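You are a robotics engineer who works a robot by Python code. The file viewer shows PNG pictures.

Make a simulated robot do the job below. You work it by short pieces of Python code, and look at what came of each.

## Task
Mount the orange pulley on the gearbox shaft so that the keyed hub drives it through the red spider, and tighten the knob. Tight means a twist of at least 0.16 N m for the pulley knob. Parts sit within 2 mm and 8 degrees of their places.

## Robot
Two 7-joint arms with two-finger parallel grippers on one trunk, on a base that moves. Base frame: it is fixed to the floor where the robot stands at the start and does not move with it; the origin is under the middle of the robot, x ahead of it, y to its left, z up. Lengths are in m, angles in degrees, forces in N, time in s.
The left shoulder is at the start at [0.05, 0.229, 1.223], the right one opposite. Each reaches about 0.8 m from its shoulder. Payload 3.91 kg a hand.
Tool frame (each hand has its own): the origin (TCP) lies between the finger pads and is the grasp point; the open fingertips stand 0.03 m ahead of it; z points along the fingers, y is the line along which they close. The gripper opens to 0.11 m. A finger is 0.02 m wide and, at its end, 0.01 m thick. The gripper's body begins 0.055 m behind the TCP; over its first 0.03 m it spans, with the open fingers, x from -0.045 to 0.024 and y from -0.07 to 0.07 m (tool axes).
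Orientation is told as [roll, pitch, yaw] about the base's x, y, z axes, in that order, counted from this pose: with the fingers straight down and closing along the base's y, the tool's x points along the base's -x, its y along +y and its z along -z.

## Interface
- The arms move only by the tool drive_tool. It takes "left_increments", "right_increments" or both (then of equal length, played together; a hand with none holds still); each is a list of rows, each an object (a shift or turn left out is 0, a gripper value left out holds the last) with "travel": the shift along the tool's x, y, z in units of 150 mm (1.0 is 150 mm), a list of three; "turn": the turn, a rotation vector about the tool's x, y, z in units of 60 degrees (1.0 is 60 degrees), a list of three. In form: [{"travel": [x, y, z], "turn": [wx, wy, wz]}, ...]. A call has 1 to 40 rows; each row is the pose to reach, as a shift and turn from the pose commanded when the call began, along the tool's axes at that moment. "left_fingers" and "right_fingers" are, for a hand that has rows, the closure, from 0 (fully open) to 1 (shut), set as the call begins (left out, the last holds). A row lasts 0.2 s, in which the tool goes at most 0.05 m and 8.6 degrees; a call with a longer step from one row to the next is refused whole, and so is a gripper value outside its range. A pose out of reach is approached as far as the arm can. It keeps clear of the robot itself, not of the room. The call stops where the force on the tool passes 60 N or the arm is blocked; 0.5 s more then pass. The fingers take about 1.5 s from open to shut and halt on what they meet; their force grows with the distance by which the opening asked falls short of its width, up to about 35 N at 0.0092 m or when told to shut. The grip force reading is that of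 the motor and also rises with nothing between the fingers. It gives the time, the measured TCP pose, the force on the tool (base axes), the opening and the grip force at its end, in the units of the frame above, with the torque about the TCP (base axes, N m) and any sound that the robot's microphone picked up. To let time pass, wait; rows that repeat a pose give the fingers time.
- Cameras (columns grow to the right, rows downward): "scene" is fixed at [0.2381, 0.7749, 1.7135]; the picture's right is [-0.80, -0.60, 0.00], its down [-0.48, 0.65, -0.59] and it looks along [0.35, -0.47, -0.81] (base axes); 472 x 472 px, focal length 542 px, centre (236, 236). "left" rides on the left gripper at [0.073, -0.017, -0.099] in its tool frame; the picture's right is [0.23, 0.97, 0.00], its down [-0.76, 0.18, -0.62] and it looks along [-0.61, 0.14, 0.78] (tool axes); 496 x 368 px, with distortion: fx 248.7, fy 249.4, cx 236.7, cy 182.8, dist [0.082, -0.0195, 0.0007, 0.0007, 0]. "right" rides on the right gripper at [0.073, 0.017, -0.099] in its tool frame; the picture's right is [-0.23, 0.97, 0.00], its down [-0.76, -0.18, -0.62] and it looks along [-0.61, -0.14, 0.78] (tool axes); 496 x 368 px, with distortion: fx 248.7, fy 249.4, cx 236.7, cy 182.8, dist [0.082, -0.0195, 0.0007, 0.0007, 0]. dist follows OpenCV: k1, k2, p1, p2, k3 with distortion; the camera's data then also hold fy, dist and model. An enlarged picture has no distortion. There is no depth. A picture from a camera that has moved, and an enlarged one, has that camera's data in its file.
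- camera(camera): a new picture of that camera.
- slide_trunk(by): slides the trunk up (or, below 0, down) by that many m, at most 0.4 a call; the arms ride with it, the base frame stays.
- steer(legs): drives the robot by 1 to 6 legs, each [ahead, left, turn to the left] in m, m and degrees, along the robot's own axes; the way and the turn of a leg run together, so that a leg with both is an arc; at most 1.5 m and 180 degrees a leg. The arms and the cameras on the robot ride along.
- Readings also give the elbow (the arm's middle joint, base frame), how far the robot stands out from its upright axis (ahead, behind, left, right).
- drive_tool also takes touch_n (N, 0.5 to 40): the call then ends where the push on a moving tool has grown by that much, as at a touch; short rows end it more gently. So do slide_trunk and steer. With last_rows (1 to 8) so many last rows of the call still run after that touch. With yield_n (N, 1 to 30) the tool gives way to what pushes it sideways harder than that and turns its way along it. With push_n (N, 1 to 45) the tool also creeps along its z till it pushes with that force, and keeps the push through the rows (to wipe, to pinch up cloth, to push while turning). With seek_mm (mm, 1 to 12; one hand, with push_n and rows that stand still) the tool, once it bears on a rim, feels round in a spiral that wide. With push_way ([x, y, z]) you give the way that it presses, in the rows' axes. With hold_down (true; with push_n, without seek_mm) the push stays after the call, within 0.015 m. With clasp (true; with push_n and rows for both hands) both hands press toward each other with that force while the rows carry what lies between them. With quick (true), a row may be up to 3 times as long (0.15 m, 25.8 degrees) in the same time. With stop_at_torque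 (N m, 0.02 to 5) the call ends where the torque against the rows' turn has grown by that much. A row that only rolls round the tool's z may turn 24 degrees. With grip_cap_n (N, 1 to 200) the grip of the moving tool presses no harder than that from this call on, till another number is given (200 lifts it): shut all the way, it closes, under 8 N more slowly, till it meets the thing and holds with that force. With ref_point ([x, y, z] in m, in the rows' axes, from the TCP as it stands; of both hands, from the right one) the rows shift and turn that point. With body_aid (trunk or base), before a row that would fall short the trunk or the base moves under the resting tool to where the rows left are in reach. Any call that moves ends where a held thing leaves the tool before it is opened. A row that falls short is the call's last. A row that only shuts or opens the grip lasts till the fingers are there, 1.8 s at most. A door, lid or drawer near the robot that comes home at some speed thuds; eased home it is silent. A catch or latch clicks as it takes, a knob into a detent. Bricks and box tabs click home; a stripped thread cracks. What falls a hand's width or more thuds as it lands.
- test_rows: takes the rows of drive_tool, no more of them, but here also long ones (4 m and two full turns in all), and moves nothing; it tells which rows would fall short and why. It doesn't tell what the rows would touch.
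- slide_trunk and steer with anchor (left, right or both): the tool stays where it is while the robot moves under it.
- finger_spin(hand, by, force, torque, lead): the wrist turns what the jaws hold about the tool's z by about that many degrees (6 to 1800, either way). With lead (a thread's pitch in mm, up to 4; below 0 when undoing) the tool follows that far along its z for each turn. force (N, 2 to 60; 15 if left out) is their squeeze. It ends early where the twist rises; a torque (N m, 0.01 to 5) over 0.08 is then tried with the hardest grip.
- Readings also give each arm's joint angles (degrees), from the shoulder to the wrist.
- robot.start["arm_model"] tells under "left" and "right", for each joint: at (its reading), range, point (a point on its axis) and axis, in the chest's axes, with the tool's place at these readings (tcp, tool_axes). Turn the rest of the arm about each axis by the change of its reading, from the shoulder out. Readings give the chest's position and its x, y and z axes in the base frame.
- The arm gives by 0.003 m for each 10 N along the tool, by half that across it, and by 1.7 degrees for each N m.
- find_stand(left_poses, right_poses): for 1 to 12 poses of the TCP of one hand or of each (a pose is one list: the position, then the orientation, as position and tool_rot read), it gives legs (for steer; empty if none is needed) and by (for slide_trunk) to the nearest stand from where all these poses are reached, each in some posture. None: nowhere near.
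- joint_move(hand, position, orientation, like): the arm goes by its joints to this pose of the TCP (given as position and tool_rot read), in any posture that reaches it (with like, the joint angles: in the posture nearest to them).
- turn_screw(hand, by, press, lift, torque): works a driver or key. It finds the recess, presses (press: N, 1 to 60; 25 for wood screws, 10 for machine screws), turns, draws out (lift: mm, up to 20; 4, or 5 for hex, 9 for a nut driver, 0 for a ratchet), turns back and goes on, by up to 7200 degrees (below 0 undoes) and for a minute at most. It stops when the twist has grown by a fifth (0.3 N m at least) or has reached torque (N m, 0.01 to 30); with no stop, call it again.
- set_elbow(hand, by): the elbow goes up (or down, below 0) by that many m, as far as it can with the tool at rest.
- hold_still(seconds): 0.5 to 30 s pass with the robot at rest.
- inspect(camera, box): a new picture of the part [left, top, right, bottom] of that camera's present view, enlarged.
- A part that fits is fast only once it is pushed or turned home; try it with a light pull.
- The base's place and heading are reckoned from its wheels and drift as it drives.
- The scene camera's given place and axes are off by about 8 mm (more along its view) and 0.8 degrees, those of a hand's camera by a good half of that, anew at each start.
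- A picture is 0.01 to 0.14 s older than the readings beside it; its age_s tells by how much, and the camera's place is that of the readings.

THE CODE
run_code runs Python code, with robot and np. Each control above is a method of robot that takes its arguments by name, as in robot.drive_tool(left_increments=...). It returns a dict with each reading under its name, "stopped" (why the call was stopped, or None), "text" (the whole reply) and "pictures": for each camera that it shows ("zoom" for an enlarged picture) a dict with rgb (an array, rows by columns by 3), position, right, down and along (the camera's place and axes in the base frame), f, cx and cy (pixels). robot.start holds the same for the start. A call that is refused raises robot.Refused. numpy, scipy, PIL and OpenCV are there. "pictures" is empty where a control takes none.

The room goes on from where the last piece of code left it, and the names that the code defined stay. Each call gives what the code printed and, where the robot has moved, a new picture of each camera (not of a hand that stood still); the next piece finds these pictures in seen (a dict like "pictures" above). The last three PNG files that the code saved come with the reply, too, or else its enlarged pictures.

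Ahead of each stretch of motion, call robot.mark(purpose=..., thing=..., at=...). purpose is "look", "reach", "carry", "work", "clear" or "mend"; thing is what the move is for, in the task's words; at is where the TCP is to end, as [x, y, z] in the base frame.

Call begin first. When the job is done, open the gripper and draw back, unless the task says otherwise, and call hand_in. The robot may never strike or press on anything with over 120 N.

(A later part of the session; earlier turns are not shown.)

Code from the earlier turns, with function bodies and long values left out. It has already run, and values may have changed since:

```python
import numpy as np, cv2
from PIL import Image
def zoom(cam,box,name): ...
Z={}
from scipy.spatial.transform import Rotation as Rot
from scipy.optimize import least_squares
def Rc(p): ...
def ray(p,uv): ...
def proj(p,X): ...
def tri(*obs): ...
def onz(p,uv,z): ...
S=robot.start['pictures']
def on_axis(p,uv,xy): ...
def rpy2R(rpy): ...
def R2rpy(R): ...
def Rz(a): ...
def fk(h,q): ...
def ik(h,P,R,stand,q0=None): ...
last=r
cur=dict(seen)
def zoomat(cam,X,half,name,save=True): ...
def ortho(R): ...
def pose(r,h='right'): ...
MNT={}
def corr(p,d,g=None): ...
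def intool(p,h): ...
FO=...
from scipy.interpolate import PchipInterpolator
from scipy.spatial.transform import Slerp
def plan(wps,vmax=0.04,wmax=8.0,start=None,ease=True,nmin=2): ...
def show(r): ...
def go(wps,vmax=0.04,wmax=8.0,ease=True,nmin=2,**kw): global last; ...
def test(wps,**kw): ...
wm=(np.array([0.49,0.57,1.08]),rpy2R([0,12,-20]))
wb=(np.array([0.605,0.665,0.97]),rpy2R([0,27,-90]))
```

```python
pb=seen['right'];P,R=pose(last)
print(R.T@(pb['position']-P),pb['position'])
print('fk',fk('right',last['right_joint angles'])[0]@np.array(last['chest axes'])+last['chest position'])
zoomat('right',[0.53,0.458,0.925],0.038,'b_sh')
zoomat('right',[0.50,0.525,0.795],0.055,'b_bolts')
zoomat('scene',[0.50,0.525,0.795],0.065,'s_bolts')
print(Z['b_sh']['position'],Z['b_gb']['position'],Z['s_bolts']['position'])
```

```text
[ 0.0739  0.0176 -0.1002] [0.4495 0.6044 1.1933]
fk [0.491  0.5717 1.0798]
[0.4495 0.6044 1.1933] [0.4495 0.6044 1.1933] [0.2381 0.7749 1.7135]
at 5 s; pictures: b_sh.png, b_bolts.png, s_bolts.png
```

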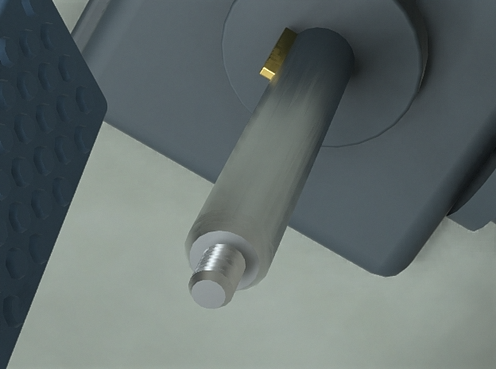

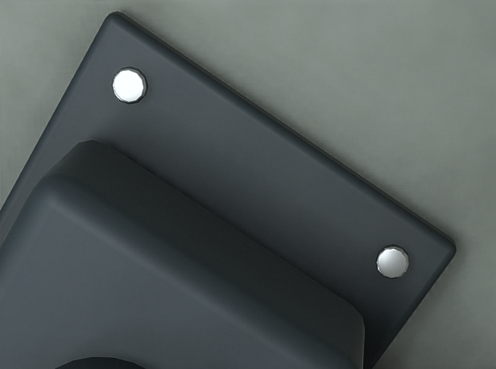

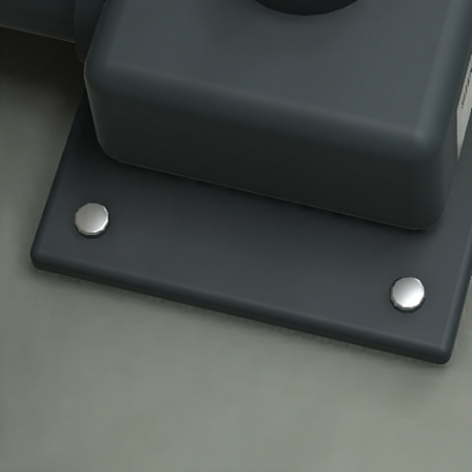

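```python
from scipy.ndimage import map_coordinates, gaussian_filter
def circ(c,r,a=None):
    a=np.radians(np.arange(0,360,3.) if a is None else np.asarray(a,float))
    return np.array(c)+r*np.stack([np.cos(a),np.sin(a),0*a],1)
def onzs(p,uvs,z): return np.array([onz(p,u,z) for u in uvs])
def fitcirc(p,uv,z,r,arcs=None,wins=(6,3,2),fixr=False):
    c=onz(p,uv,z);img=gaussian_filter(p['rgb'].astype(float),(0.8,0.8,0))
    a=np.arange(0,360,2.) if arcs is None else np.concatenate([np.arange(s,e,2.) for s,e in arcs])
    H,W=img.shape[:2]
    for win in wins:
        U=proj(p,circ(c,r,a));T=proj(p,circ(c,r,a+0.5))-U;T/=np.linalg.norm(T,axis=1)[:,None];N=np.stack([T[:,1],-T[:,0]],1)
        ok=(U[:,0]>win+2)&(U[:,0]<W-win-3)&(U[:,1]>win+2)&(U[:,1]<H-win-3);U,N,T=U[ok],N[ok],T[ok]
        s=np.arange(-win-.5,win+.51,0.25);prof=0
        for t in (-1,0,1):
            Q=U[:,None]+s[None,:,None]*N[:,None]+t*T[:,None]
            prof=prof+np.stack([map_coordinates(img[...,k],[Q[...,1]-.5,Q[...,0]-.5],order=1) for k in range(3)],-1)/3
        g=np.linalg.norm(prof[:,4:]-prof[:,:-4],axis=-1);ss=s[2:-2];i=g.argmax(1);gm=g.max(1)
        good=(gm>2.0)&(i>0)&(i<len(ss)-1);E=(U+ss[i][:,None]*N)[good];w=np.minimum(gm[good]/8,1)
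        X=onzs(p,E,z);px=np.linalg.norm(c-p['position'])/p['f']
        f=lambda v:w*(np.linalg.norm(X[:,:2]-v[:2],axis=1)-(r if fixr else v[2]))/px
        so=least_squares(f,[c[0],c[1],r],loss='cauchy',f_scale=0.7,x_scale=1e-3);c=np.array([so.x[0],so.x[1],z]);r=r if fixr else so.x[2]
    return dict(c=c,r=r,uv=proj(p,c)[0],ang=r/np.linalg.norm(c-p['position']),inl=int((np.abs(so.fun/w)<1).sum()),n=len(a))
def overlay(p,curves,name,sc=2,pts=()):
    im=cv2.resize(np.ascontiguousarray(p['rgb']),None,fx=sc,fy=sc,interpolation=cv2.INTER_CUBIC)
    for C in curves:
        for u in proj(p,C):
            if np.all(np.abs(u)<5000): cv2.circle(im,(int(round(u[0]*sc-.5)),int(round(u[1]*sc-.5))),1,(0,255,0),-1)
    for X in pts:
        u=proj(p,X)[0];cv2.drawMarker(im,(int(u[0]*sc),int(u[1]*sc)),(255,255,0),cv2.MARKER_CROSS,10,1)
    if name: Image.fromarray(im).save(name+'.png')
    return im
for k in ('hub','gb','pul','spi','knob','sgb','tip'): Z[k]['cam']='scene'
for k in ('lgb','lknob','ltip','lpul'): Z[k]['cam']='left';Z[k]['old']=True
for k in ('rspi','rgb','rpul'): Z[k]['cam']='right';Z[k]['old']=True
OBS=[]   # (pic, point, uv, angular radius or None, sigma mm)
def addp(pic,nm,uv,sg=0.3): OBS.append((pic,nm,np.array(uv,float),None,sg))
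CAL={'scene':np.zeros(6),'left':np.zeros(6),'right':np.zeros(6),'g':np.zeros(3),'v':{}}
def vkey(p): return tuple(np.round(p['position'],4))
def C(p,cam=None,view=True,cal=None):
    cal=cal or CAL
    if isinstance(p,str): p=Z[p]
    cam=cam or p['cam'];d=cal[cam]+(cal['v'].get(vkey(p),0) if view else 0)
    return corr(p,d,cal['g'] if (cam=='scene' or p.get('old')) else None)
ims={}
def addc(pic,nm,uv,z,r,sg=0.15,add=True,**kw):
    p=C(pic);f=fitcirc(p,uv,z,r,**kw);print(pic,nm,f['c'],round(f['r']*1000,2),f['uv'].round(1),f['inl'],f['n'])
    if add:
        OBS[:]=[o for o in OBS if not(o[0]==pic and o[1]==nm)];OBS.append((pic,nm,f['uv'],f['ang'],sg))
    ims.setdefault(pic,[]).append(circ(f['c'],f['r'],np.arange(0,360,8)));return f
def sheet(name,sc=1):
    L=[cv2.copyMakeBorder(overlay(C(k),v,None,sc),0,sc*(472-Z[k]['rgb'].shape[0]),0,sc*(496-Z[k]['rgb'].shape[1]),0) if Z[k]['rgb'].shape[0]<=472 else cv2.resize(overlay(C(k),v,None,sc),(496*sc,472*sc)) for k,v in ims.items()]
    n=min(3,len(L))
    while len(L)%n: L.append(L[0]*0)
    Image.fromarray(np.vstack([np.hstack(L[i:i+n]) for i in range(0,len(L),n)])).save(name+'.png');ims.clear()
addc('hub','hubO',(219,229),0.812,0.028);addc('hub','hubI',(219,228),0.812,0.0084)
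addc('a_hub','hubO',(275,219),0.812,0.028);addc('a_hub','hubI',(275,220),0.812,0.0084)
addc('tip','tip',(208,59),0.9655,0.003,wins=(3,2));addc('tip','boss',(234,340),0.86,0.0235)
addc('ltip','tip',(245,336),0.9655,0.003,wins=(3,2));addc('ltip','boss',(248,116),0.86,0.0235)
addc('a_sh','tip',(206,315),0.9655,0.003,wins=(3,2));addc('a_sh','boss',(390,108),0.86,0.0235)
addc('b_sh','tip',(208,294),0.9655,0.003,wins=(3,2));addc('b_gb','boss',(250,184),0.86,0.0235,wins=(3,2))
sheet('fit')
```

```text
hub hubO [0.6077 0.6759 0.812 ] 27.52 [219.9 228. ] 146 180
hub hubI [0.6077 0.6759 0.812 ] 8.31 [219.9 227.9] 160 180
a_hub hubO [0.6127 0.6847 0.812 ] 27.81 [275.3 220. ] 122 180
a_hub hubI [0.6126 0.6847 0.812 ] 8.39 [275.3 219.9] 148 180
tip tip [0.5236 0.461  0.9655] 3.08 [208.2  58. ] 155 180
tip boss [0.5237 0.4602 0.86  ] 23.77 [233.8 339.9] 132 180
ltip tip [0.5366 0.4561 0.9655] 3.16 [244.9 337.1] 169 180
ltip boss [0.5363 0.4565 0.86  ] 24.57 [249.  118.9] 144 180
a_sh tip [0.5336 0.4685 0.9655] 3.09 [206.5 315.9] 162 180
a_sh boss [0.5328 0.4682 0.86  ] 24.44 [388.1 110.3] 149 180
b_sh tip [0.5325 0.4596 0.9655] 3.14 [208.5 294.5] 159 180
b_gb boss [0.5318 0.4608 0.86  ] 24.52 [249.9 183.2] 135 180
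at 5 s; pictures: fit.png
```

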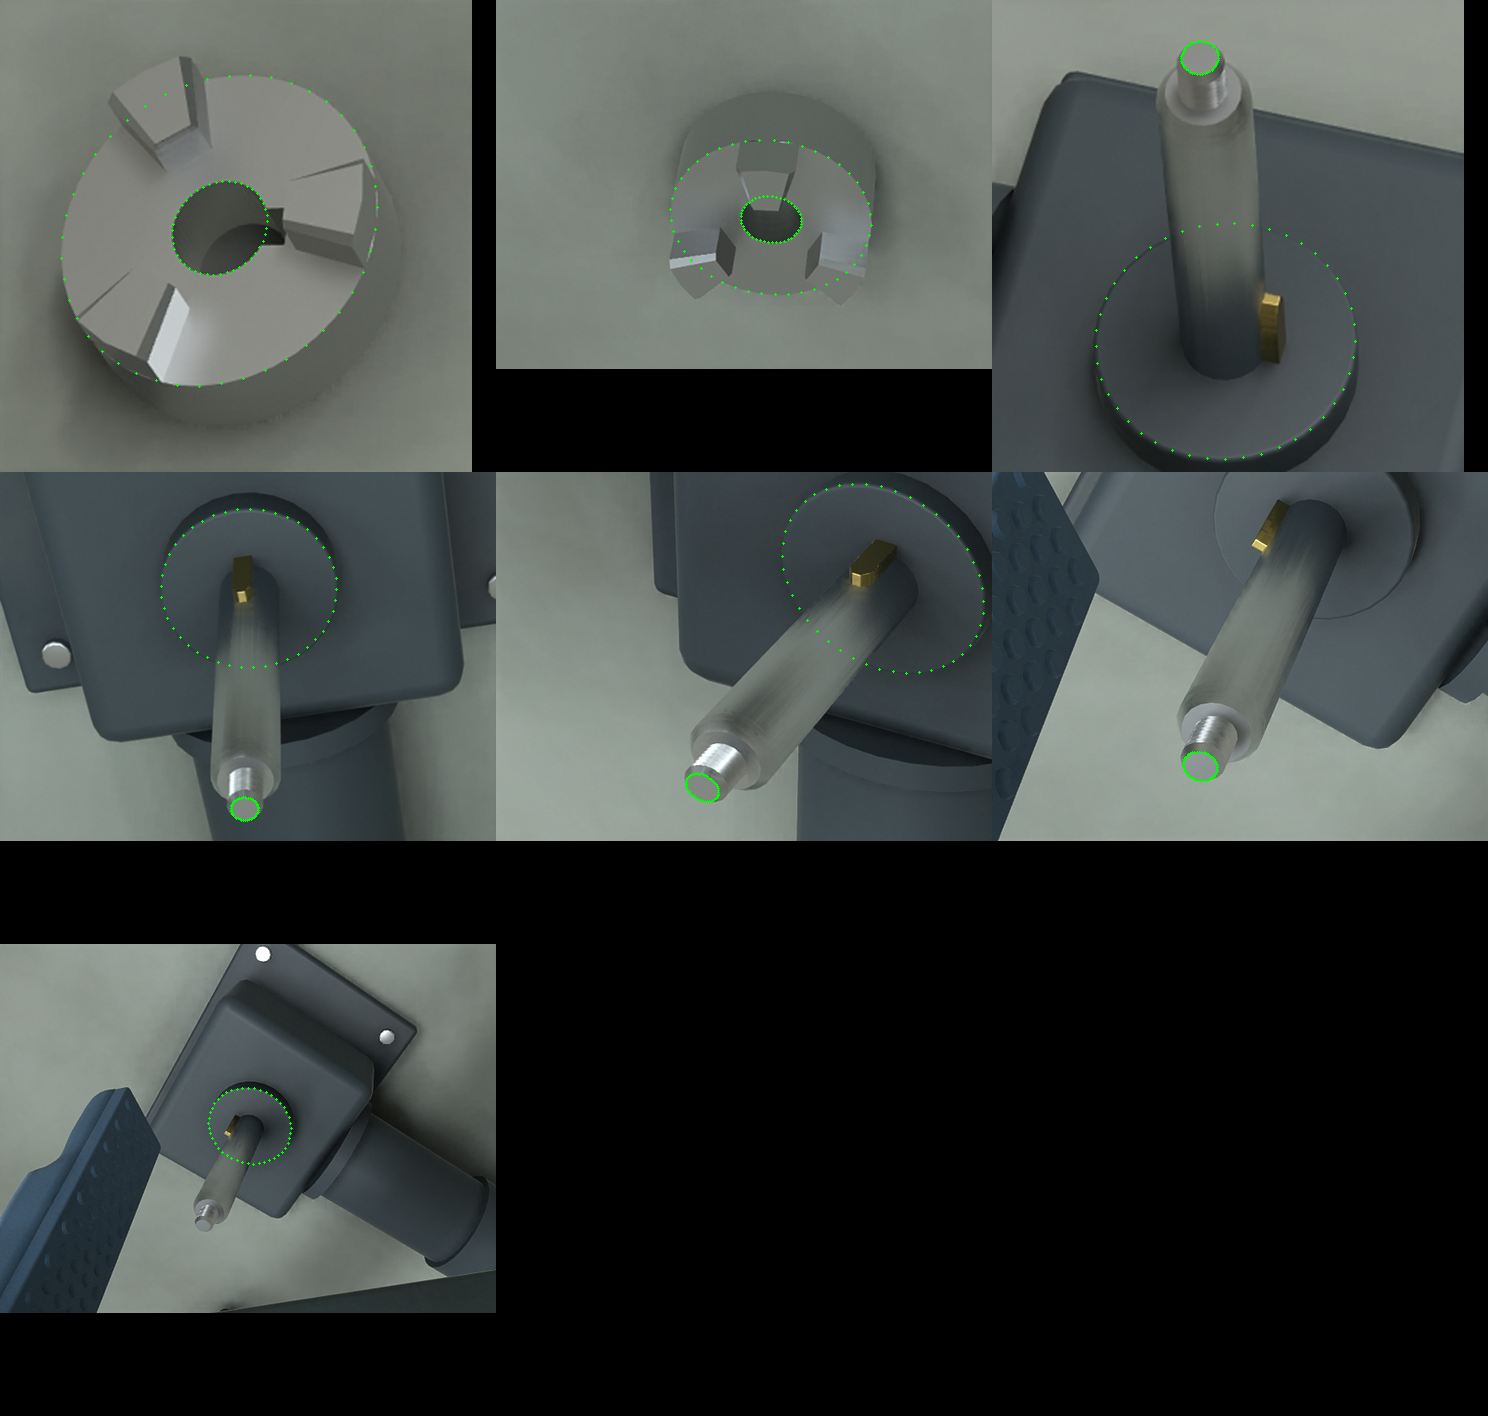

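```python
OBS[:]=[o for o in OBS if o[1]!='hubI']
OBS[:]=[(o[0],o[1],o[2],None if o[1] in('tip','boss') else o[3],0.3 if o[1]=='boss' else o[4]) for o in OBS]
addp('s_bolts','b1',(408,292));addp('s_bolts','b2',(92,217));addp('sgb','b3',(406.5,160),0.5)
addp('lgb','b1',(362.5,54.5),.4);addp('lgb','b2',(376.5,201),.4);addp('lgb','b3',(112,98.5),.4)
addp('a_gb','b1',(440,117.5),.4);addp('a_gb','b2',(411.5,262.5),.4);addp('a_gb','b3',(161.5,25.5),.4)
addp('b_bolts','b1',(128,86.5));addp('b_bolts','b2',(392.5,263))
addp('rgb','b3',(467,86),.5)
addc('spi','spi',(239,221),0.803,0.009);addc('rspi','spi',(261,206),0.803,0.009)
addp('knob','knob',(234,214),.5);addp('lknob','knob',(240,196),.5)
addc('pul','pul',(229,148),0.857,0.029);addc('pul','pulI',(229,148),0.857,0.0084,add=False)
ims.clear()
PT={'hubO':[.612,.68,.812,.028],'tip':[.533,.462,.9655,.003],'boss':[.533,.462,.86,.024],'b1':[.46,.51,.795,0],'b2':[.545,.545,.795,0],'b3':[.518,.375,.795,0],'spi':[.706,.15,.803,.009],'knob':[.675,.304,.815,0],'pul':[.87,.168,.857,.029]}
PT={k:np.array(v,float) for k,v in PT.items()}
EXTRA=[]
def ba(verbose=True,sv=(0.0006,0.0015)):
    global CAL,PT,COV
    names=[n for n in PT if any(o[1]==n for o in OBS)]
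    vs=sorted({vkey(Z[o[0]]) for o in OBS if Z[o[0]]['cam']!='scene'})
    x0=np.concatenate([CAL['scene'],CAL['left'],CAL['right'],CAL['g'],[0.0097,0.055,0.03]]+[CAL['v'].get(v,np.zeros(6)) for v in vs]+[PT[n] for n in names])
    def un(x):
        cal={'scene':x[:6],'left':x[6:12],'right':x[12:18],'g':x[18:21],'fg':x[21:24],'v':{v:x[24+6*i:30+6*i] for i,v in enumerate(vs)}}
        k=24+6*len(vs);return cal,{n:x[k+4*i:k+4*i+4] for i,n in enumerate(names)}
    def f(x,pr=False):
        cal,pt=un(x);r=[];cache={}
        for pic,nm,uv,ang,sg in OBS:
            if pic not in cache: cache[pic]=C(pic,cal=cal)
            p=cache[pic];X=pt[nm][:3];dep=(X-p['position'])@p['along']
            e=(proj(p,X)[0]-uv)*dep/p['f']*1000;r+=list(e/sg)
            er=0
            if ang is not None: er=(ang*np.linalg.norm(X-p['position'])-pt[nm][3])*1000;r.append(er/0.1)
            if pr and (np.abs(e).max()>2*sg or abs(er)>0.2): print('  res',pic,nm,e.round(2),round(er,2))
        for h in FO:
            for p,uv,sx,sy in FO[h]:
                q=corr(intool(p,h),cal[h]);X=cal['fg']*[sx,sy,1]
                r+=list((proj(q,X)[0]-uv)*0.14/p['f']/(0.0004 if h=='right' else 0.001))
        r+=list(cal['scene']/[.008,.008,.012,.012,.012,.012])
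        for h in FO: r+=list(cal[h]/[.004,.004,.006,.007,.007,.007])
        r+=list(cal['g']/[.008,.008,.015]);r+=list((cal['fg']-[0.0097,0.055,0.03])/[.001,.0004,.002])
        for v in vs: r+=list(cal['v'][v]/np.repeat(sv,3))
        for n in names: r+=list((pt[n]-PT[n])/0.2)
        r+=list((pt['tip'][:2]-pt['boss'][:2])/0.0001);r+=[(pt['b1'][2]-pt['b2'][2])/.0001,(pt['b1'][2]-pt['b3'][2])/.0001]
        for ex in EXTRA: r+=list(ex(pt))
        return np.array(r)
    s=least_squares(f,x0,x_scale=1e-3,loss='soft_l1',f_scale=2.0);CAL,pt=un(s.x);PT.update(pt)
    sd=np.sqrt(np.diag(np.linalg.inv(s.jac.T@s.jac)));sc,sp=un(sd)
    if verbose:
        f(s.x,True);print('cost',s.cost)
        for k in ('scene','left','right','g','fg'): print(k,CAL[k]*1000,'+-',(sc[k]*1000).round(1))
        for n in names: print(n,PT[n],'+-',(sp[n][:3]*1000).round(1))
EXTRA=[lambda pt:[(pt['pul'][2]-pt['hubO'][2]-0.045)/0.003]]
ba()
```

```text
spi spi [0.7021 0.1514 0.803 ] 8.6 [239.4 221.8] 180 180
rspi spi [0.7136 0.1506 0.803 ] 8.79 [260.8 206.1] 180 180
pul pul [0.8657 0.1694 0.857 ] 29.3 [227.9 147.9] 166 180
pul pulI [0.8657 0.1694 0.857 ] 8.21 [228.  147.9] 180 180
cost 7.7456872666253505
scene [ 5.7063 -0.3714 -5.689   7.5844 -6.9352  1.213 ] +- [3.1 2.1 3.5 2.3 3.5 3.9]
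left [ 7.88   -0.1842  1.768   7.4259 -2.7316 -1.0014] +- [0.8 1.2 1.9 3.3 3.7 3.8]
right [-0.6506 -2.2074 -1.8096 -4.4405 -3.7741  3.1738] +- [0.5 1.1 1.7 2.5 2.5 2.3]
g [3.1929 3.7487 4.1342] +- [2.7 2.4 5. ]
fg [ 9.7089 55.0979 30.475 ] +- [0.2 0.4 1.7]
hubO [0.612  0.68   0.8174 0.0276] +- [1.5 1.  2.7]
tip [0.5257 0.4661 0.9762 0.003 ] +- [1.  0.9 2. ]
boss [0.5257 0.4661 0.8737 0.024 ] +- [1.  0.9 2.3]
b1 [ 0.4558  0.5141  0.8088 -0.    ] +- [0.9 0.8 2.4]
b2 [0.5392 0.5499 0.8088 0.    ] +- [1.1 0.9 2.4]
b3 [0.5125 0.3827 0.8088 0.    ] +- [1.1 1.2 2.4]
spi [0.7112 0.1535 0.8096 0.0087] +- [1.8 2.2 3.1]
knob [0.679  0.3105 0.8148 0.    ] +- [2.2 1.9 3.8]
pul [0.877  0.1709 0.8624 0.0295] +- [3.4 3.6 4. ]
at 5 s; pictures: none, as the robot has not moved
```

```python
Rh=rpy2R([0,27,-90])
go([(np.array([0.585,0.645,1.0]),rpy2R([0,23,-70])),(np.array([0.612,0.670,0.92]),Rh)],right_fingers=0.22)
zoomat('right',[0.612,0.68,0.817],0.04,'c_hub')
pb=Z['c_hub'];P,R=pose(last)
print(R.T@(pb['position']-P),pb['position'])
print('fk',fk('right',last['right_joint angles'])[0]@np.array(last['chest axes'])+last['chest position'])
```

```text
10 rows
time_s: 7.9
right_position: [0.6096, 0.6699, 0.9188]
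right_tool_rot: [0.1, 26.6, -89.9]
right_wrist_force: [0.2, 0.2, 0.1]
right_ft_torque: [-0.01, -0.02, 0.01]
right_finger_gap: 0.0861
right_gripper_force: 0.1
right_joint angles: [73.4, 20.4, -84.1, 54.9, -102.6, 54.4, -0.6]
right_elbow: [0.5901, 0.2913, 1.1407]
right joints allow a turn about the tool's z of: [180.0, -170.0]
chest position: [0.1355, 0.1996, 1.2225]
[ 0.0745  0.0181 -0.0977] [0.6275 0.6928 1.0396]
fk [0.6107 0.6722 0.919 ]
at 8 s; pictures: scene, right, c_hub.png
```

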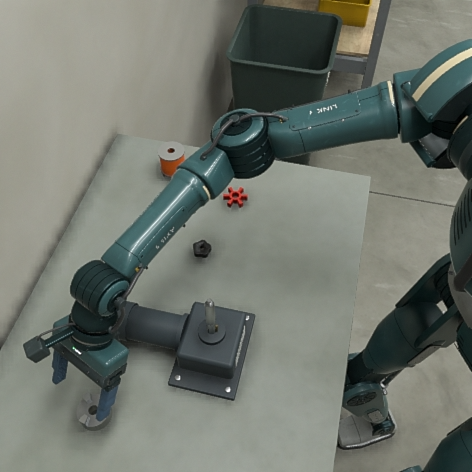

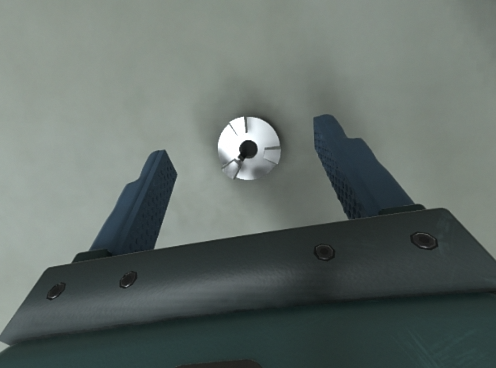

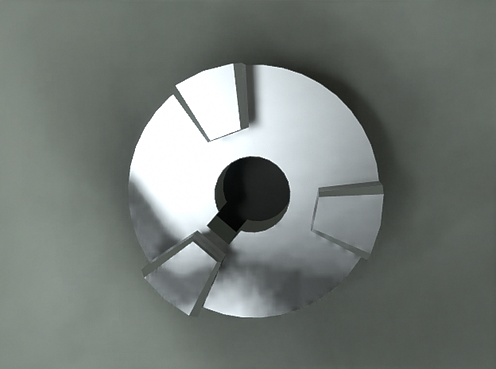

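```python
MNT['right']=(np.array([0.0733,0.017,-0.0987]),MNT['right'][1])
def cpose(p):
    R=ortho(Rc(p))@MNT['right'][1].T;return np.array(p['position'])-R@MNT['right'][0],R
def now(): return cpose(robot.camera(camera='right')['pictures']['right'])
def go(wps,vmax=0.04,wmax=8.0,ease=True,nmin=2,start=None,**kw):
    global last
    rows=plan(wps,vmax,wmax,ease=ease,nmin=nmin,start=start or now())
    last=robot.drive_tool(right_increments=rows,**kw);print(len(rows),'rows');show(last)
    P,R=now();print('cam tcp',P,R2rpy(R),'err',(P-wps[-1][0])*1000);return last
P,R=now();print(P,R2rpy(R))
addc('c_hub','hubO',(252,194),0.8174,0.0276,add=False);f=addc('c_hub','hubI',(252,194),0.8174,0.0083,add=False)
f=addc('c_hub','hubO',f['uv'],0.8174,0.0276)
sheet('fit',2)
ba()
def pol(pic,uv,z,c):
    X=onz(C(pic),uv,z)-c[:3];return round(1000*np.hypot(X[0],X[1]),2),round(np.degrees(np.arctan2(X[1],X[0]))%360,1)
h=PT['hubO'];print('keyway',[pol('c_hub',u,h[2],h) for u in [(219,212),(241,230),(207,227),(229,245)]],[pol('hub',u,h[2],h) for u in [(266,208),(259,245.5),(284,207)]])
b=PT['boss'];print('key',[pol('ltip',u,b[2],b) for u in [(233,85),(252,84)]],[pol('a_sh',u,b[2],b) for u in [(379,68),(401,73)]],[pol('tip',u,b[2],b) for u in [(286.5,363),(294,341)]],[pol('b_sh',u,b[2],b) for u in [(286,27)]])
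```

```text
[0.6108 0.672  0.9184] [  0.1785  26.8613 -89.9014]
c_hub hubO [0.6113 0.679  0.8174] 27.7 [252.2 194.6] 130 180
c_hub hubI [0.6113 0.6789 0.8174] 8.34 [252.2 194.8] 159 180
c_hub hubO [0.6113 0.679  0.8174] 27.7 [252.2 194.6] 130 180
cost 7.882920886390646
scene [ 6.3856 -0.4576 -2.9367  7.4012 -6.8645  0.9268] +- [3.  2.  2.6 2.2 3.4 3.8]
left [ 7.9039 -0.2681  2.2081  8.2793 -3.4873 -0.9639] +- [0.8 1.1 1.8 3.2 3.7 3.8]
right [-1.412  -2.103  -0.9901 -3.0198 -2.5451  3.2547] +- [0.4 1.  1.6 2.3 2.  2.1]
g [3.728  3.9789 5.0351] +- [2.5 2.4 4.9]
fg [ 9.7179 55.154  30.6774] +- [0.2 0.4 1.5]
hubO [0.611  0.6793 0.8179 0.0275] +- [0.6 0.7 2.2]
tip [0.5251 0.4663 0.9766 0.003 ] +- [0.7 0.7 1.8]
boss [0.5251 0.4662 0.8743 0.024 ] +- [0.7 0.7 2. ]
b1 [ 0.4555  0.5139  0.8095 -0.    ] +- [0.7 0.7 2. ]
b2 [0.5385 0.5496 0.8095 0.    ] +- [0.7 0.6 2. ]
b3 [ 0.512   0.3829  0.8094 -0.    ] +- [0.9 0.8 2. ]
spi [0.7106 0.1544 0.8097 0.0086] +- [1.6 1.6 2.9]
knob [0.6783 0.3109 0.8151 0.    ] +- [2.  1.6 3.7]
pul [0.8756 0.1723 0.8629 0.0294] +- [2.9 2.8 3.7]
keyway [(np.float64(8.29), np.float64(196.1)), (np.float64(8.19), np.float64(240.9)), (np.float64(12.33), np.float64(204.1)), (np.float64(12.29), np.float64(233.7))] [(np.float64(8.39), np.float64(242.0)), (np.float64(8.01), np.float64(194.1)), (np.float64(11.39), np.float64(236.1))]
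key [(np.float64(10.92), np.float64(215.6)), (np.float64(10.43), np.float64(188.5))] [(np.float64(10.45), np.float64(218.4)), (np.float64(10.74), np.float64(190.7))] [(np.float64(10.6), np.float64(191.7)), (np.float64(10.85), np.float64(216.2))] [(np.float64(10.93), np.float64(191.4))]
at 8 s; pictures: fit.png
```

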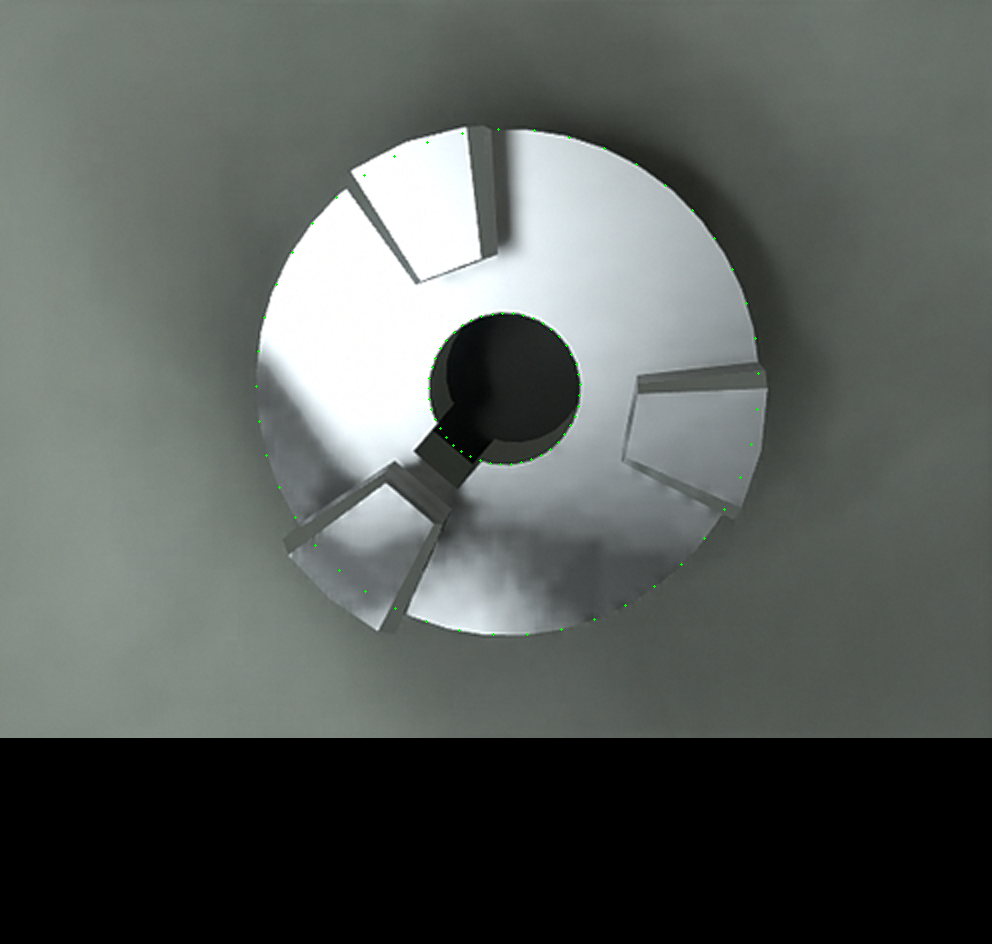

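```python
G=np.array([PT['hubO'][0],PT['hubO'][1],0.8138]);Pg=G-Rh@[0,0,0.021];print(Pg)
robot.mark(purpose='reach',thing='keyed hub',at=[float(v) for v in Pg])
go([(Pg,Rh)],vmax=0.022)
zoomat('right',PT['hubO'][:3],0.04,'d_hub')
zoomat('scene',PT['hubO'][:3],0.07,'d_s')
addc('d_hub','hubI',proj(C('d_hub'),PT['hubO'][:3])[0],PT['hubO'][2],0.0083,add=False,wins=(10,5,2))
```

```text
[0.611  0.6698 0.8325]
5 rows
time_s: 9.2
right_position: [0.6097, 0.6683, 0.8336]
right_tool_rot: [0.0, 26.8, -89.8]
right_wrist_force: [-0.3, 0.9, -0.1]
right_ft_torque: [0.03, -0.01, -0.04]
right_finger_gap: 0.0861
right_gripper_force: 0.0
right_joint angles: [65.7, 14.8, -84.2, 42.6, -102.0, 45.9, -8.2]
right_elbow: [0.5606, 0.3042, 1.1023]
right joints allow a turn about the tool's z of: [180.0, -160.0]
chest position: [0.1356, 0.1996, 1.2225]
cam tcp [0.6107 0.6688 0.8347] [  0.0764  26.818  -89.8431] err [-0.3218 -1.0387  2.2146]
d_hub hubI [0.6111 0.6789 0.8179] 8.39 [256.6 194. ] 159 180
at 9 s; pictures: scene, right, d_hub.png, d_s.png
```

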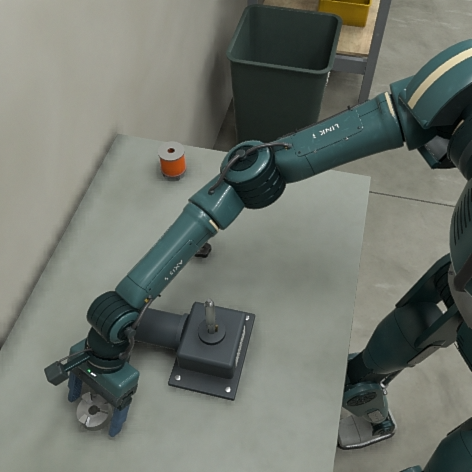

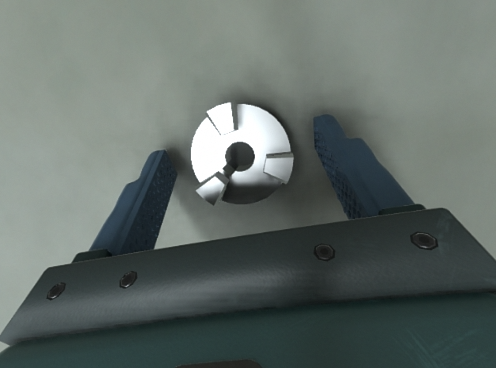

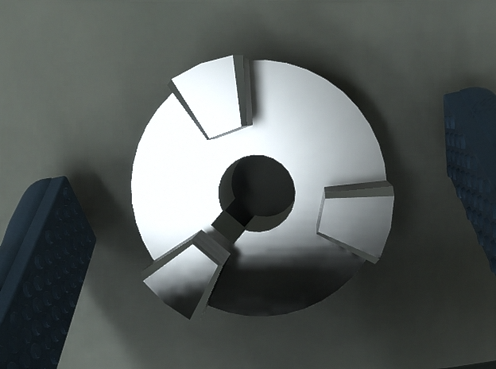

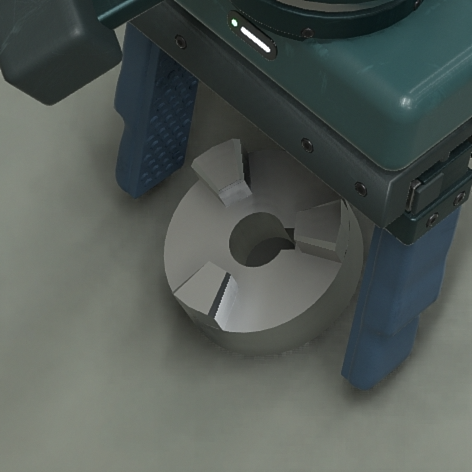

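```python
def fkpose(r):
    p,R,_=fk('right',r['right_joint angles']);A=np.array(r['chest axes']).T
    return A@p+r['chest position'],ortho(A@R)
print(fkpose(last)[0],R2rpy(fkpose(last)[1]))
f=addc('d_hub','hubO',(256.6,194),0.8179,0.0277);ims.clear()
ba(sv=(0.0008,0.0015))
def T(pic):  # picture in the tool frame
    p=Z[pic] if isinstance(pic,str) else pic
    return corr(intool(p,'right'),CAL['right'])
def vpose(pic):  # tool pose implied by the corrected view
    a=C(pic);b=T(pic);R=Rc(a)@Rc(b).T;return a['position']-R@b['position'],R
P,R=vpose('d_hub');print(P,R2rpy(R),'hub top in tool',R.T@(PT['hubO'][:3]-P))
h=PT['hubO']
overlay(C('hub'),[circ(h[:3]-[0,0,dz],rr,np.arange(0,360,6)) for dz,rr in [(0.024,0.0275),(0.024,0.0083),(-0.014,0.0275)]],'ov')
```

```text
[0.61   0.6687 0.8336] [  0.0379  26.7602 -89.8564]
d_hub hubO [0.6111 0.679  0.8179] 27.88 [256.6 193.7] 134 180
cost 8.236171614664434
scene [ 6.3152 -0.4698 -2.2101  7.9362 -6.7843  1.103 ] +- [3.  2.1 2.6 2.2 3.4 3.8]
left [ 7.88   -0.1431  2.174   7.7067 -3.704  -0.8128] +- [0.8 1.1 1.8 3.3 3.7 3.8]
right [-1.355  -1.9582 -1.0858 -3.7678 -2.8204  3.2202] +- [0.4 1.  1.6 2.3 2.1 2.2]
g [3.7092 4.3596 4.8315] +- [2.6 2.4 4.9]
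fg [ 9.7012 55.0762 30.2471] +- [0.2 0.4 1.5]
hubO [0.6111 0.679  0.8191 0.0275] +- [0.6 0.7 2. ]
tip [0.5254 0.4662 0.9771 0.003 ] +- [0.8 0.7 1.8]
boss [0.5254 0.4662 0.8751 0.024 ] +- [0.8 0.7 2. ]
b1 [ 0.4558  0.5139  0.8103 -0.    ] +- [0.7 0.7 2. ]
b2 [0.5388 0.5495 0.8103 0.    ] +- [0.7 0.7 2. ]
b3 [ 0.5123  0.383   0.8103 -0.    ] +- [0.9 0.9 2. ]
spi [0.7105 0.1547 0.8107 0.0086] +- [1.7 1.6 2.9]
knob [0.6784 0.311  0.8159 0.    ] +- [2.1 1.6 3.7]
pul [0.8751 0.1726 0.8641 0.0294] +- [2.9 2.8 3.6]
[0.6105 0.6689 0.8341] [  0.0728  26.8231 -89.8457] hub top in tool [0.0023 0.0006 0.0179]
at 9 s; pictures: ov.png
```

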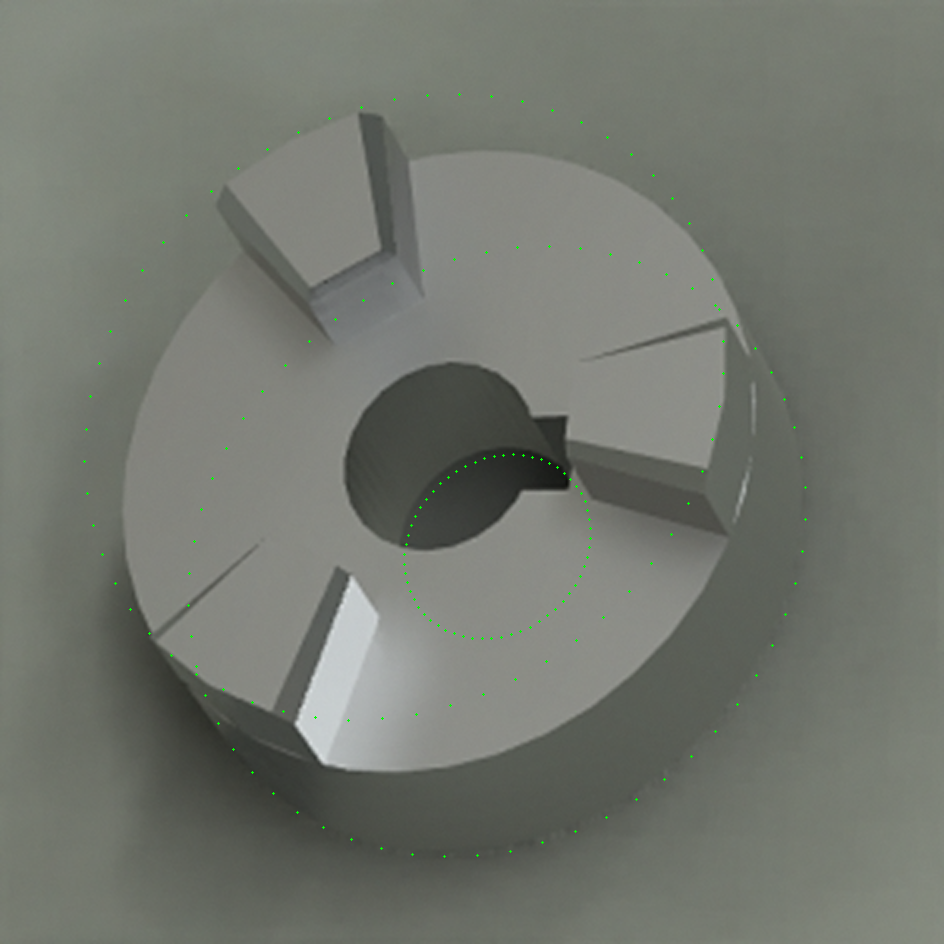

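```python
def grip(c,**kw):
    global last
    last=robot.drive_tool(right_increments=[{'travel':[0,0,0]}],right_fingers=c,**kw);show(last);return last
def now():
    a,Ra=cpose(robot.camera(camera='right')['pictures']['right']);b,Rb=pose(last);c,Rf=fkpose(last)
    return (a+b+2*c)/4,ortho(Ra+Rb+Rf)
grip(1.0)
zoomat('right',PT['hubO'][:3],0.04,'e_hub')
zoomat('scene',PT['hubO'][:3],0.045,'e_s')
h=PT['hubO']
addc('e_hub','hubI',proj(C('e_hub'),h[:3])[0],h[2],0.0083,add=False,wins=(10,5,2))
addc('e_s','hubI',proj(C('e_s'),h[:3])[0],h[2],0.0083,add=False,wins=(10,5,2));ims.clear()
P,R=now();print(P,R2rpy(R));Pgr,Rgr=P,R
```

```text
time_s: 10.5
right_position: [0.61, 0.6685, 0.8333]
right_tool_rot: [-0.2, 26.8, -90.0]
right_wrist_force: [-0.5, 0.5, 0.4]
right_mean force: [0.08, 0.21, -0.16]
right_ft_torque: [0.09, 0.03, 0.03]
right_finger_gap: 0.0534
right_gripper_force: 35.2
right_joint angles: [65.7, 14.8, -84.1, 42.3, -101.7, 45.8, -8.6]
right_elbow: [0.5613, 0.2996, 1.0994]
right joints allow a turn about the tool's z of: [180.0, -160.0]
chest position: [0.1356, 0.1996, 1.2225]
e_hub hubI [0.61   0.6789 0.8191] 8.33 [251.7 191.7] 159 180
e_s hubI [0.6101 0.6794 0.8191] 8.32 [270.5 250.1] 160 180
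[0.6109 0.6686 0.8338] [ -0.1069  26.8669 -90.0042]
at 11 s; pictures: scene, right, e_hub.png, e_s.png
```

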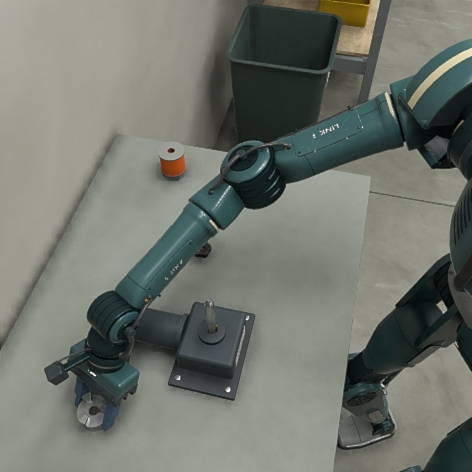

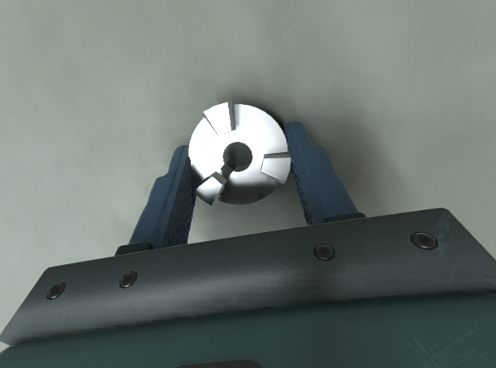

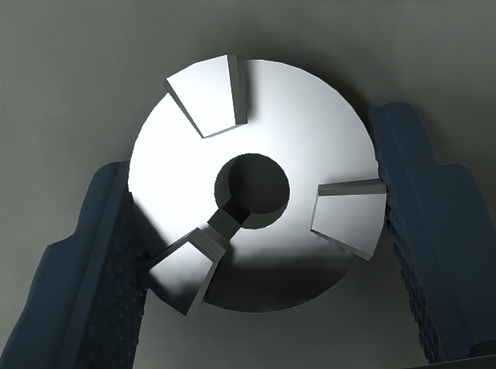

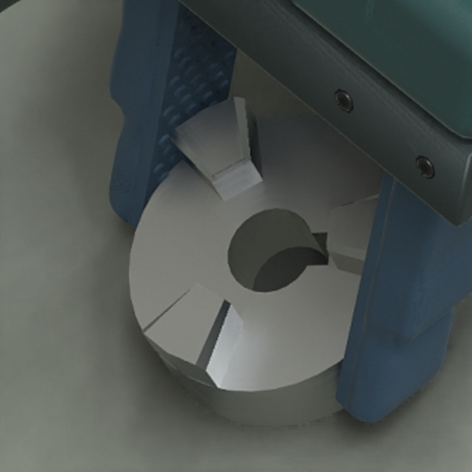

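```python
hubT=Rgr.T@(np.array([0.6103,0.6791,0.8191])-np.array([0.6104,0.6688,0.8339]));print(hubT)
Rs=Rz(-15.2)@Rgr
SH=PT['tip'][:2].copy()
def hub_at(ztop,R=None,xy=None):
    R=Rs if R is None else R;xy=SH if xy is None else xy
    return np.array([xy[0],xy[1],ztop])-R@hubT,R
wps=[(Pgr+[0,-0.003,0.06],Rgr),(np.array([0.575,0.59,1.0]),Rz(-7)@Rgr),hub_at(1.022,xy=SH+[0.008,0.02]),hub_at(1.008)]
test(wps+[hub_at(0.898)],start=now())
for w in wps+[hub_at(0.898)]: print(ik('right',w[0],w[1],(0.1355,0.1996,54.9,1.2225),last['right_joint angles']))
```

```text
[ 0.0025 -0.0001  0.0179]
every row is in reach
(array([  70.8756,   20.6368,  -84.3606,   54.3977, -103.3307,   51.813 ,   -1.1328]), np.float64(0.0011160724885173087), array([0.5875, 0.2869, 1.127 ]))
(array([  77.1314,   37.9527,  -81.4236,   91.9419, -112.0018,   66.6757,   27.3946]), np.float64(0.0029864461226275147), array([0.639 , 0.2134, 1.1682]))
(array([  74.9748,   52.9673,  -76.0203,  123.2388, -116.754 ,   78.6995,   49.7413]), np.float64(0.0039272565099266465), array([0.6575, 0.1341, 1.1747]))
(array([  71.7386,   55.5886,  -75.8391,  127.677 , -119.5304,   78.2311,   51.659 ]), np.float64(0.004095508532726422), array([0.6571, 0.1179, 1.1672]))
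(array([  54.2442,   53.214 ,  -77.3704,  121.2295, -136.9111,   68.7115,   50.9409]), np.float64(0.00445791378627407), array([0.6405, 0.1085, 1.1084]))
at 11 s; pictures: scene
```

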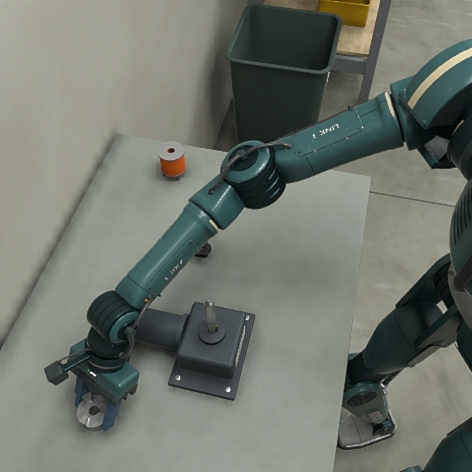

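```python
robot.mark(purpose='carry',thing='keyed hub',at=[float(v) for v in hub_at(0.898)[0]])
go(wps,vmax=0.03)
P,R=now();H=P+R@hubT;print('hub top',H)
zoomat('right',H,0.04,'f_hub')
zoomat('scene',H-[0,0,0.02],0.05,'f_s')
```

```text
12 rows
time_s: 13.3
right_position: [0.5232, 0.4554, 1.0218]
right_tool_rot: [-0.2, 26.9, -104.9]
right_wrist_force: [0.1, -0.3, -4.0]
right_ft_torque: [-0.04, -0.01, -0.01]
right_finger_gap: 0.0534
right_gripper_force: 34.5
right_joint angles: [81.4, 56.7, -87.0, 127.7, -117.6, 72.7, 54.0]
right_elbow: [0.6607, 0.1148, 1.1948]
right joints allow a turn about the tool's z of: [120.0, -240.0]
chest position: [0.1359, 0.1997, 1.2226]
cam tcp [0.5233 0.4555 1.0218] [  -0.3037   26.9297 -104.9802] err [ 0.5898 -0.794  -0.9877]
hub top [0.5259 0.4655 1.007 ]
at 13 s; pictures: scene, right, f_hub.png, f_s.png
```

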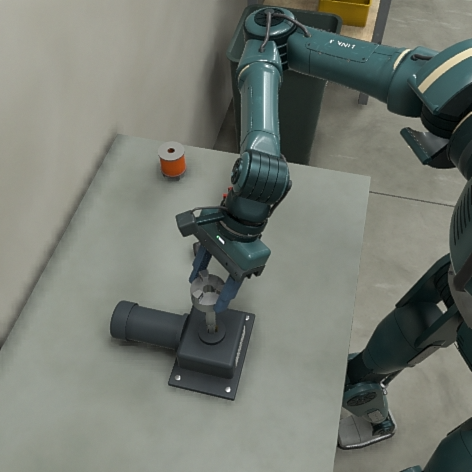

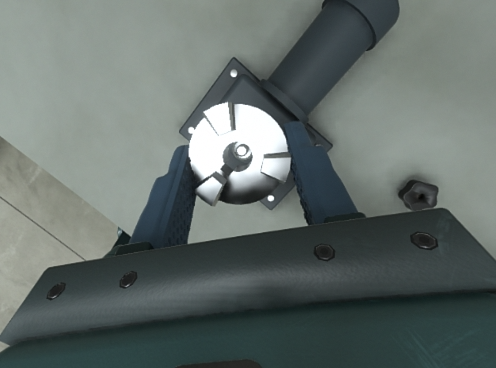

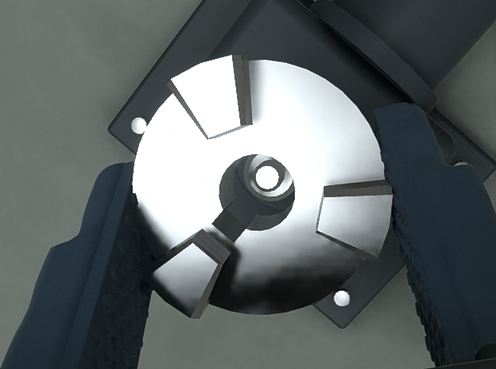

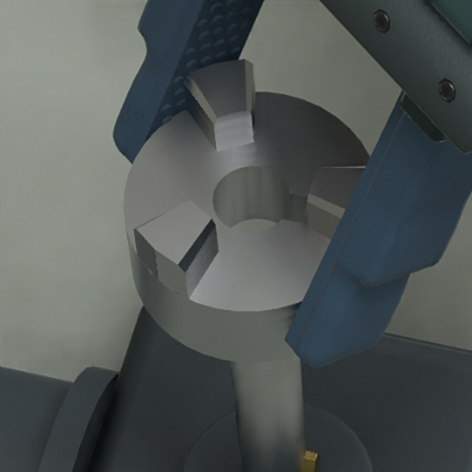

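```python
addc('f_hub','tip',(266.5,178),PT['tip'][2],0.003,wins=(3,2))
OBS[-1]=OBS[-1][:3]+(None,0.15)
addp('f_hub','b1',(138.5,125.5),.5);addp('f_hub','b3',(342,298.5),.4)
zoomat('right',PT['knob'][:3],0.03,'f_knob');zoomat('right',PT['b2'][:3],0.025,'f_b2')
fa=addc('f_hub','hubF',(256.5,192.5),1.007,0.0083);fb=addc('f_s','hubF',(251,200),1.007,0.0083,add=False);fb=addc('f_s','hubF',fb['uv'],1.007,0.0275);fa=addc('f_hub','hubF',fa['uv'],1.007,0.0275)
PT['hubF']=np.r_[H,0.0275]
EXTRA.append(lambda pt:[(pt['hubF'][3]-pt['hubO'][3])/0.00002])
sheet('fit',1)
```

```text
f_hub tip [0.5256 0.4655 0.9771] 3.01 [267.2 177.5] 180 180
f_hub hubF [0.5257 0.4647 1.007 ] 8.33 [256.8 193.1] 161 180
f_s hubF [0.5264 0.4649 1.007 ] 8.32 [251.4 199.3] 130 180
f_s hubF [0.5264 0.4649 1.007 ] 27.5 [251.3 199.3] 107 180
f_hub hubF [0.5257 0.4648 1.007 ] 27.67 [256.7 192.8] 125 180
at 13 s; pictures: f_knob.png, f_b2.png, fit.png
```

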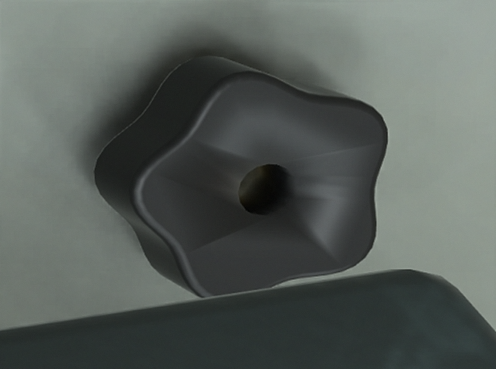

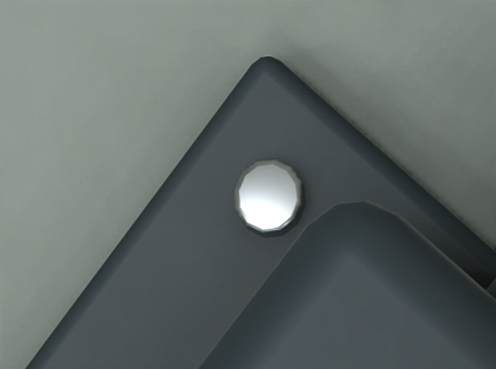

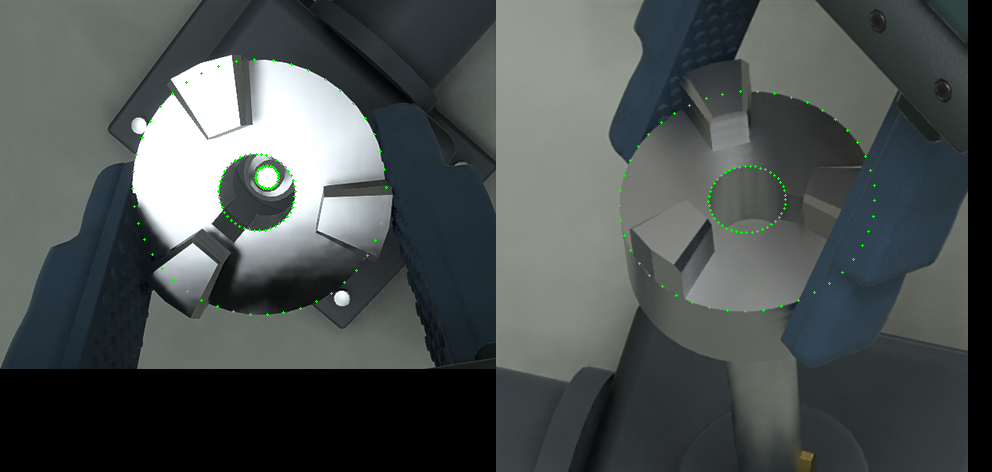

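```python
addp('f_b2','b2',(269,199),.3);addp('f_knob','knob',(263,189),.5)
ba(sv=(0.0008,0.0015))
h=PT['hubF'];print('offset',(PT['tip'][:2]-h[:2])*1000)
print('keyway',[pol('f_hub',u,h[2],h) for u in [(211.5,224.5),(233,243.5)]])
f=addc('f_hub','bot',proj(C('f_hub'),h[:3]-[0,0,0.023])[0],h[2]-0.023,0.0083,add=False,arcs=[(130,190),(250,310)],fixr=True,wins=(3,2));ims.clear()
def jaws(c,a0,z,hw=14.0,r0=0.0150,r1=0.0275):
    out=[]
    for k in range(3):
        for s in (-1,1):
            a=np.radians(a0+120*k+s*hw);out.append(np.array([[c[0]+r*np.cos(a),c[1]+r*np.sin(a),z] for r in np.linspace(r0,r1,8)]))
    return out
overlay(C('f_hub'),jaws(h,203.5,h[2]+0.013,13),'ov')
P,R=vpose('f_hub');print(P,R2rpy(R),R.T@(h[:3]-P))
```

```text
cost 9.494048837884108
scene [ 5.8215 -0.3858 -2.7602  7.8691 -6.2858  0.6527] +- [2.6 1.9 2.4 1.8 2.9 3.6]
left [ 7.8878 -0.1879  2.1881  8.057  -3.6561 -0.8418] +- [0.7 1.1 1.7 2.9 3.4 3.6]
right [-1.2939 -2.0814 -1.1279 -3.9238 -3.1348  2.7752] +- [0.4 0.9 1.5 1.5 1.7 2.1]
g [3.3918 4.5375 3.9558] +- [2.5 2.3 4.7]
fg [ 9.7136 55.1306 30.4301] +- [0.2 0.4 1.4]
hubO [0.6111 0.679  0.8189 0.0275] +- [0.5 0.7 1.9]
tip [0.5255 0.466  0.9767 0.003 ] +- [0.6 0.6 1.7]
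boss [0.5255 0.466  0.8745 0.024 ] +- [0.6 0.6 1.8]
b1 [ 0.4559  0.5137  0.8098 -0.    ] +- [0.6 0.6 1.9]
b2 [0.5389 0.5493 0.8098 0.    ] +- [0.6 0.6 1.9]
b3 [ 0.5122  0.3828  0.8098 -0.    ] +- [0.7 0.8 1.9]
spi [0.7103 0.1542 0.8104 0.0086] +- [1.4 1.5 2.6]
knob [0.6782 0.3106 0.8158 0.    ] +- [1.6 1.5 3.1]
pul [0.875  0.1721 0.8639 0.0294] +- [2.8 2.7 3.5]
hubF [0.5259 0.4654 1.0082 0.0275] +- [0.6 0.6 1.7]
offset [-0.3807  0.6284]
keyway [(np.float64(12.28), np.float64(188.6)), (np.float64(12.44), np.float64(218.2))]
f_hub bot [0.5256 0.4653 0.9852] 8.3 [265.8 183.1] 51 60
[0.5239 0.4551 1.0226] [  -0.3918   27.0131 -105.0806] [ 0.0028 -0.0006  0.0176]
at 13 s; pictures: ov.png
```

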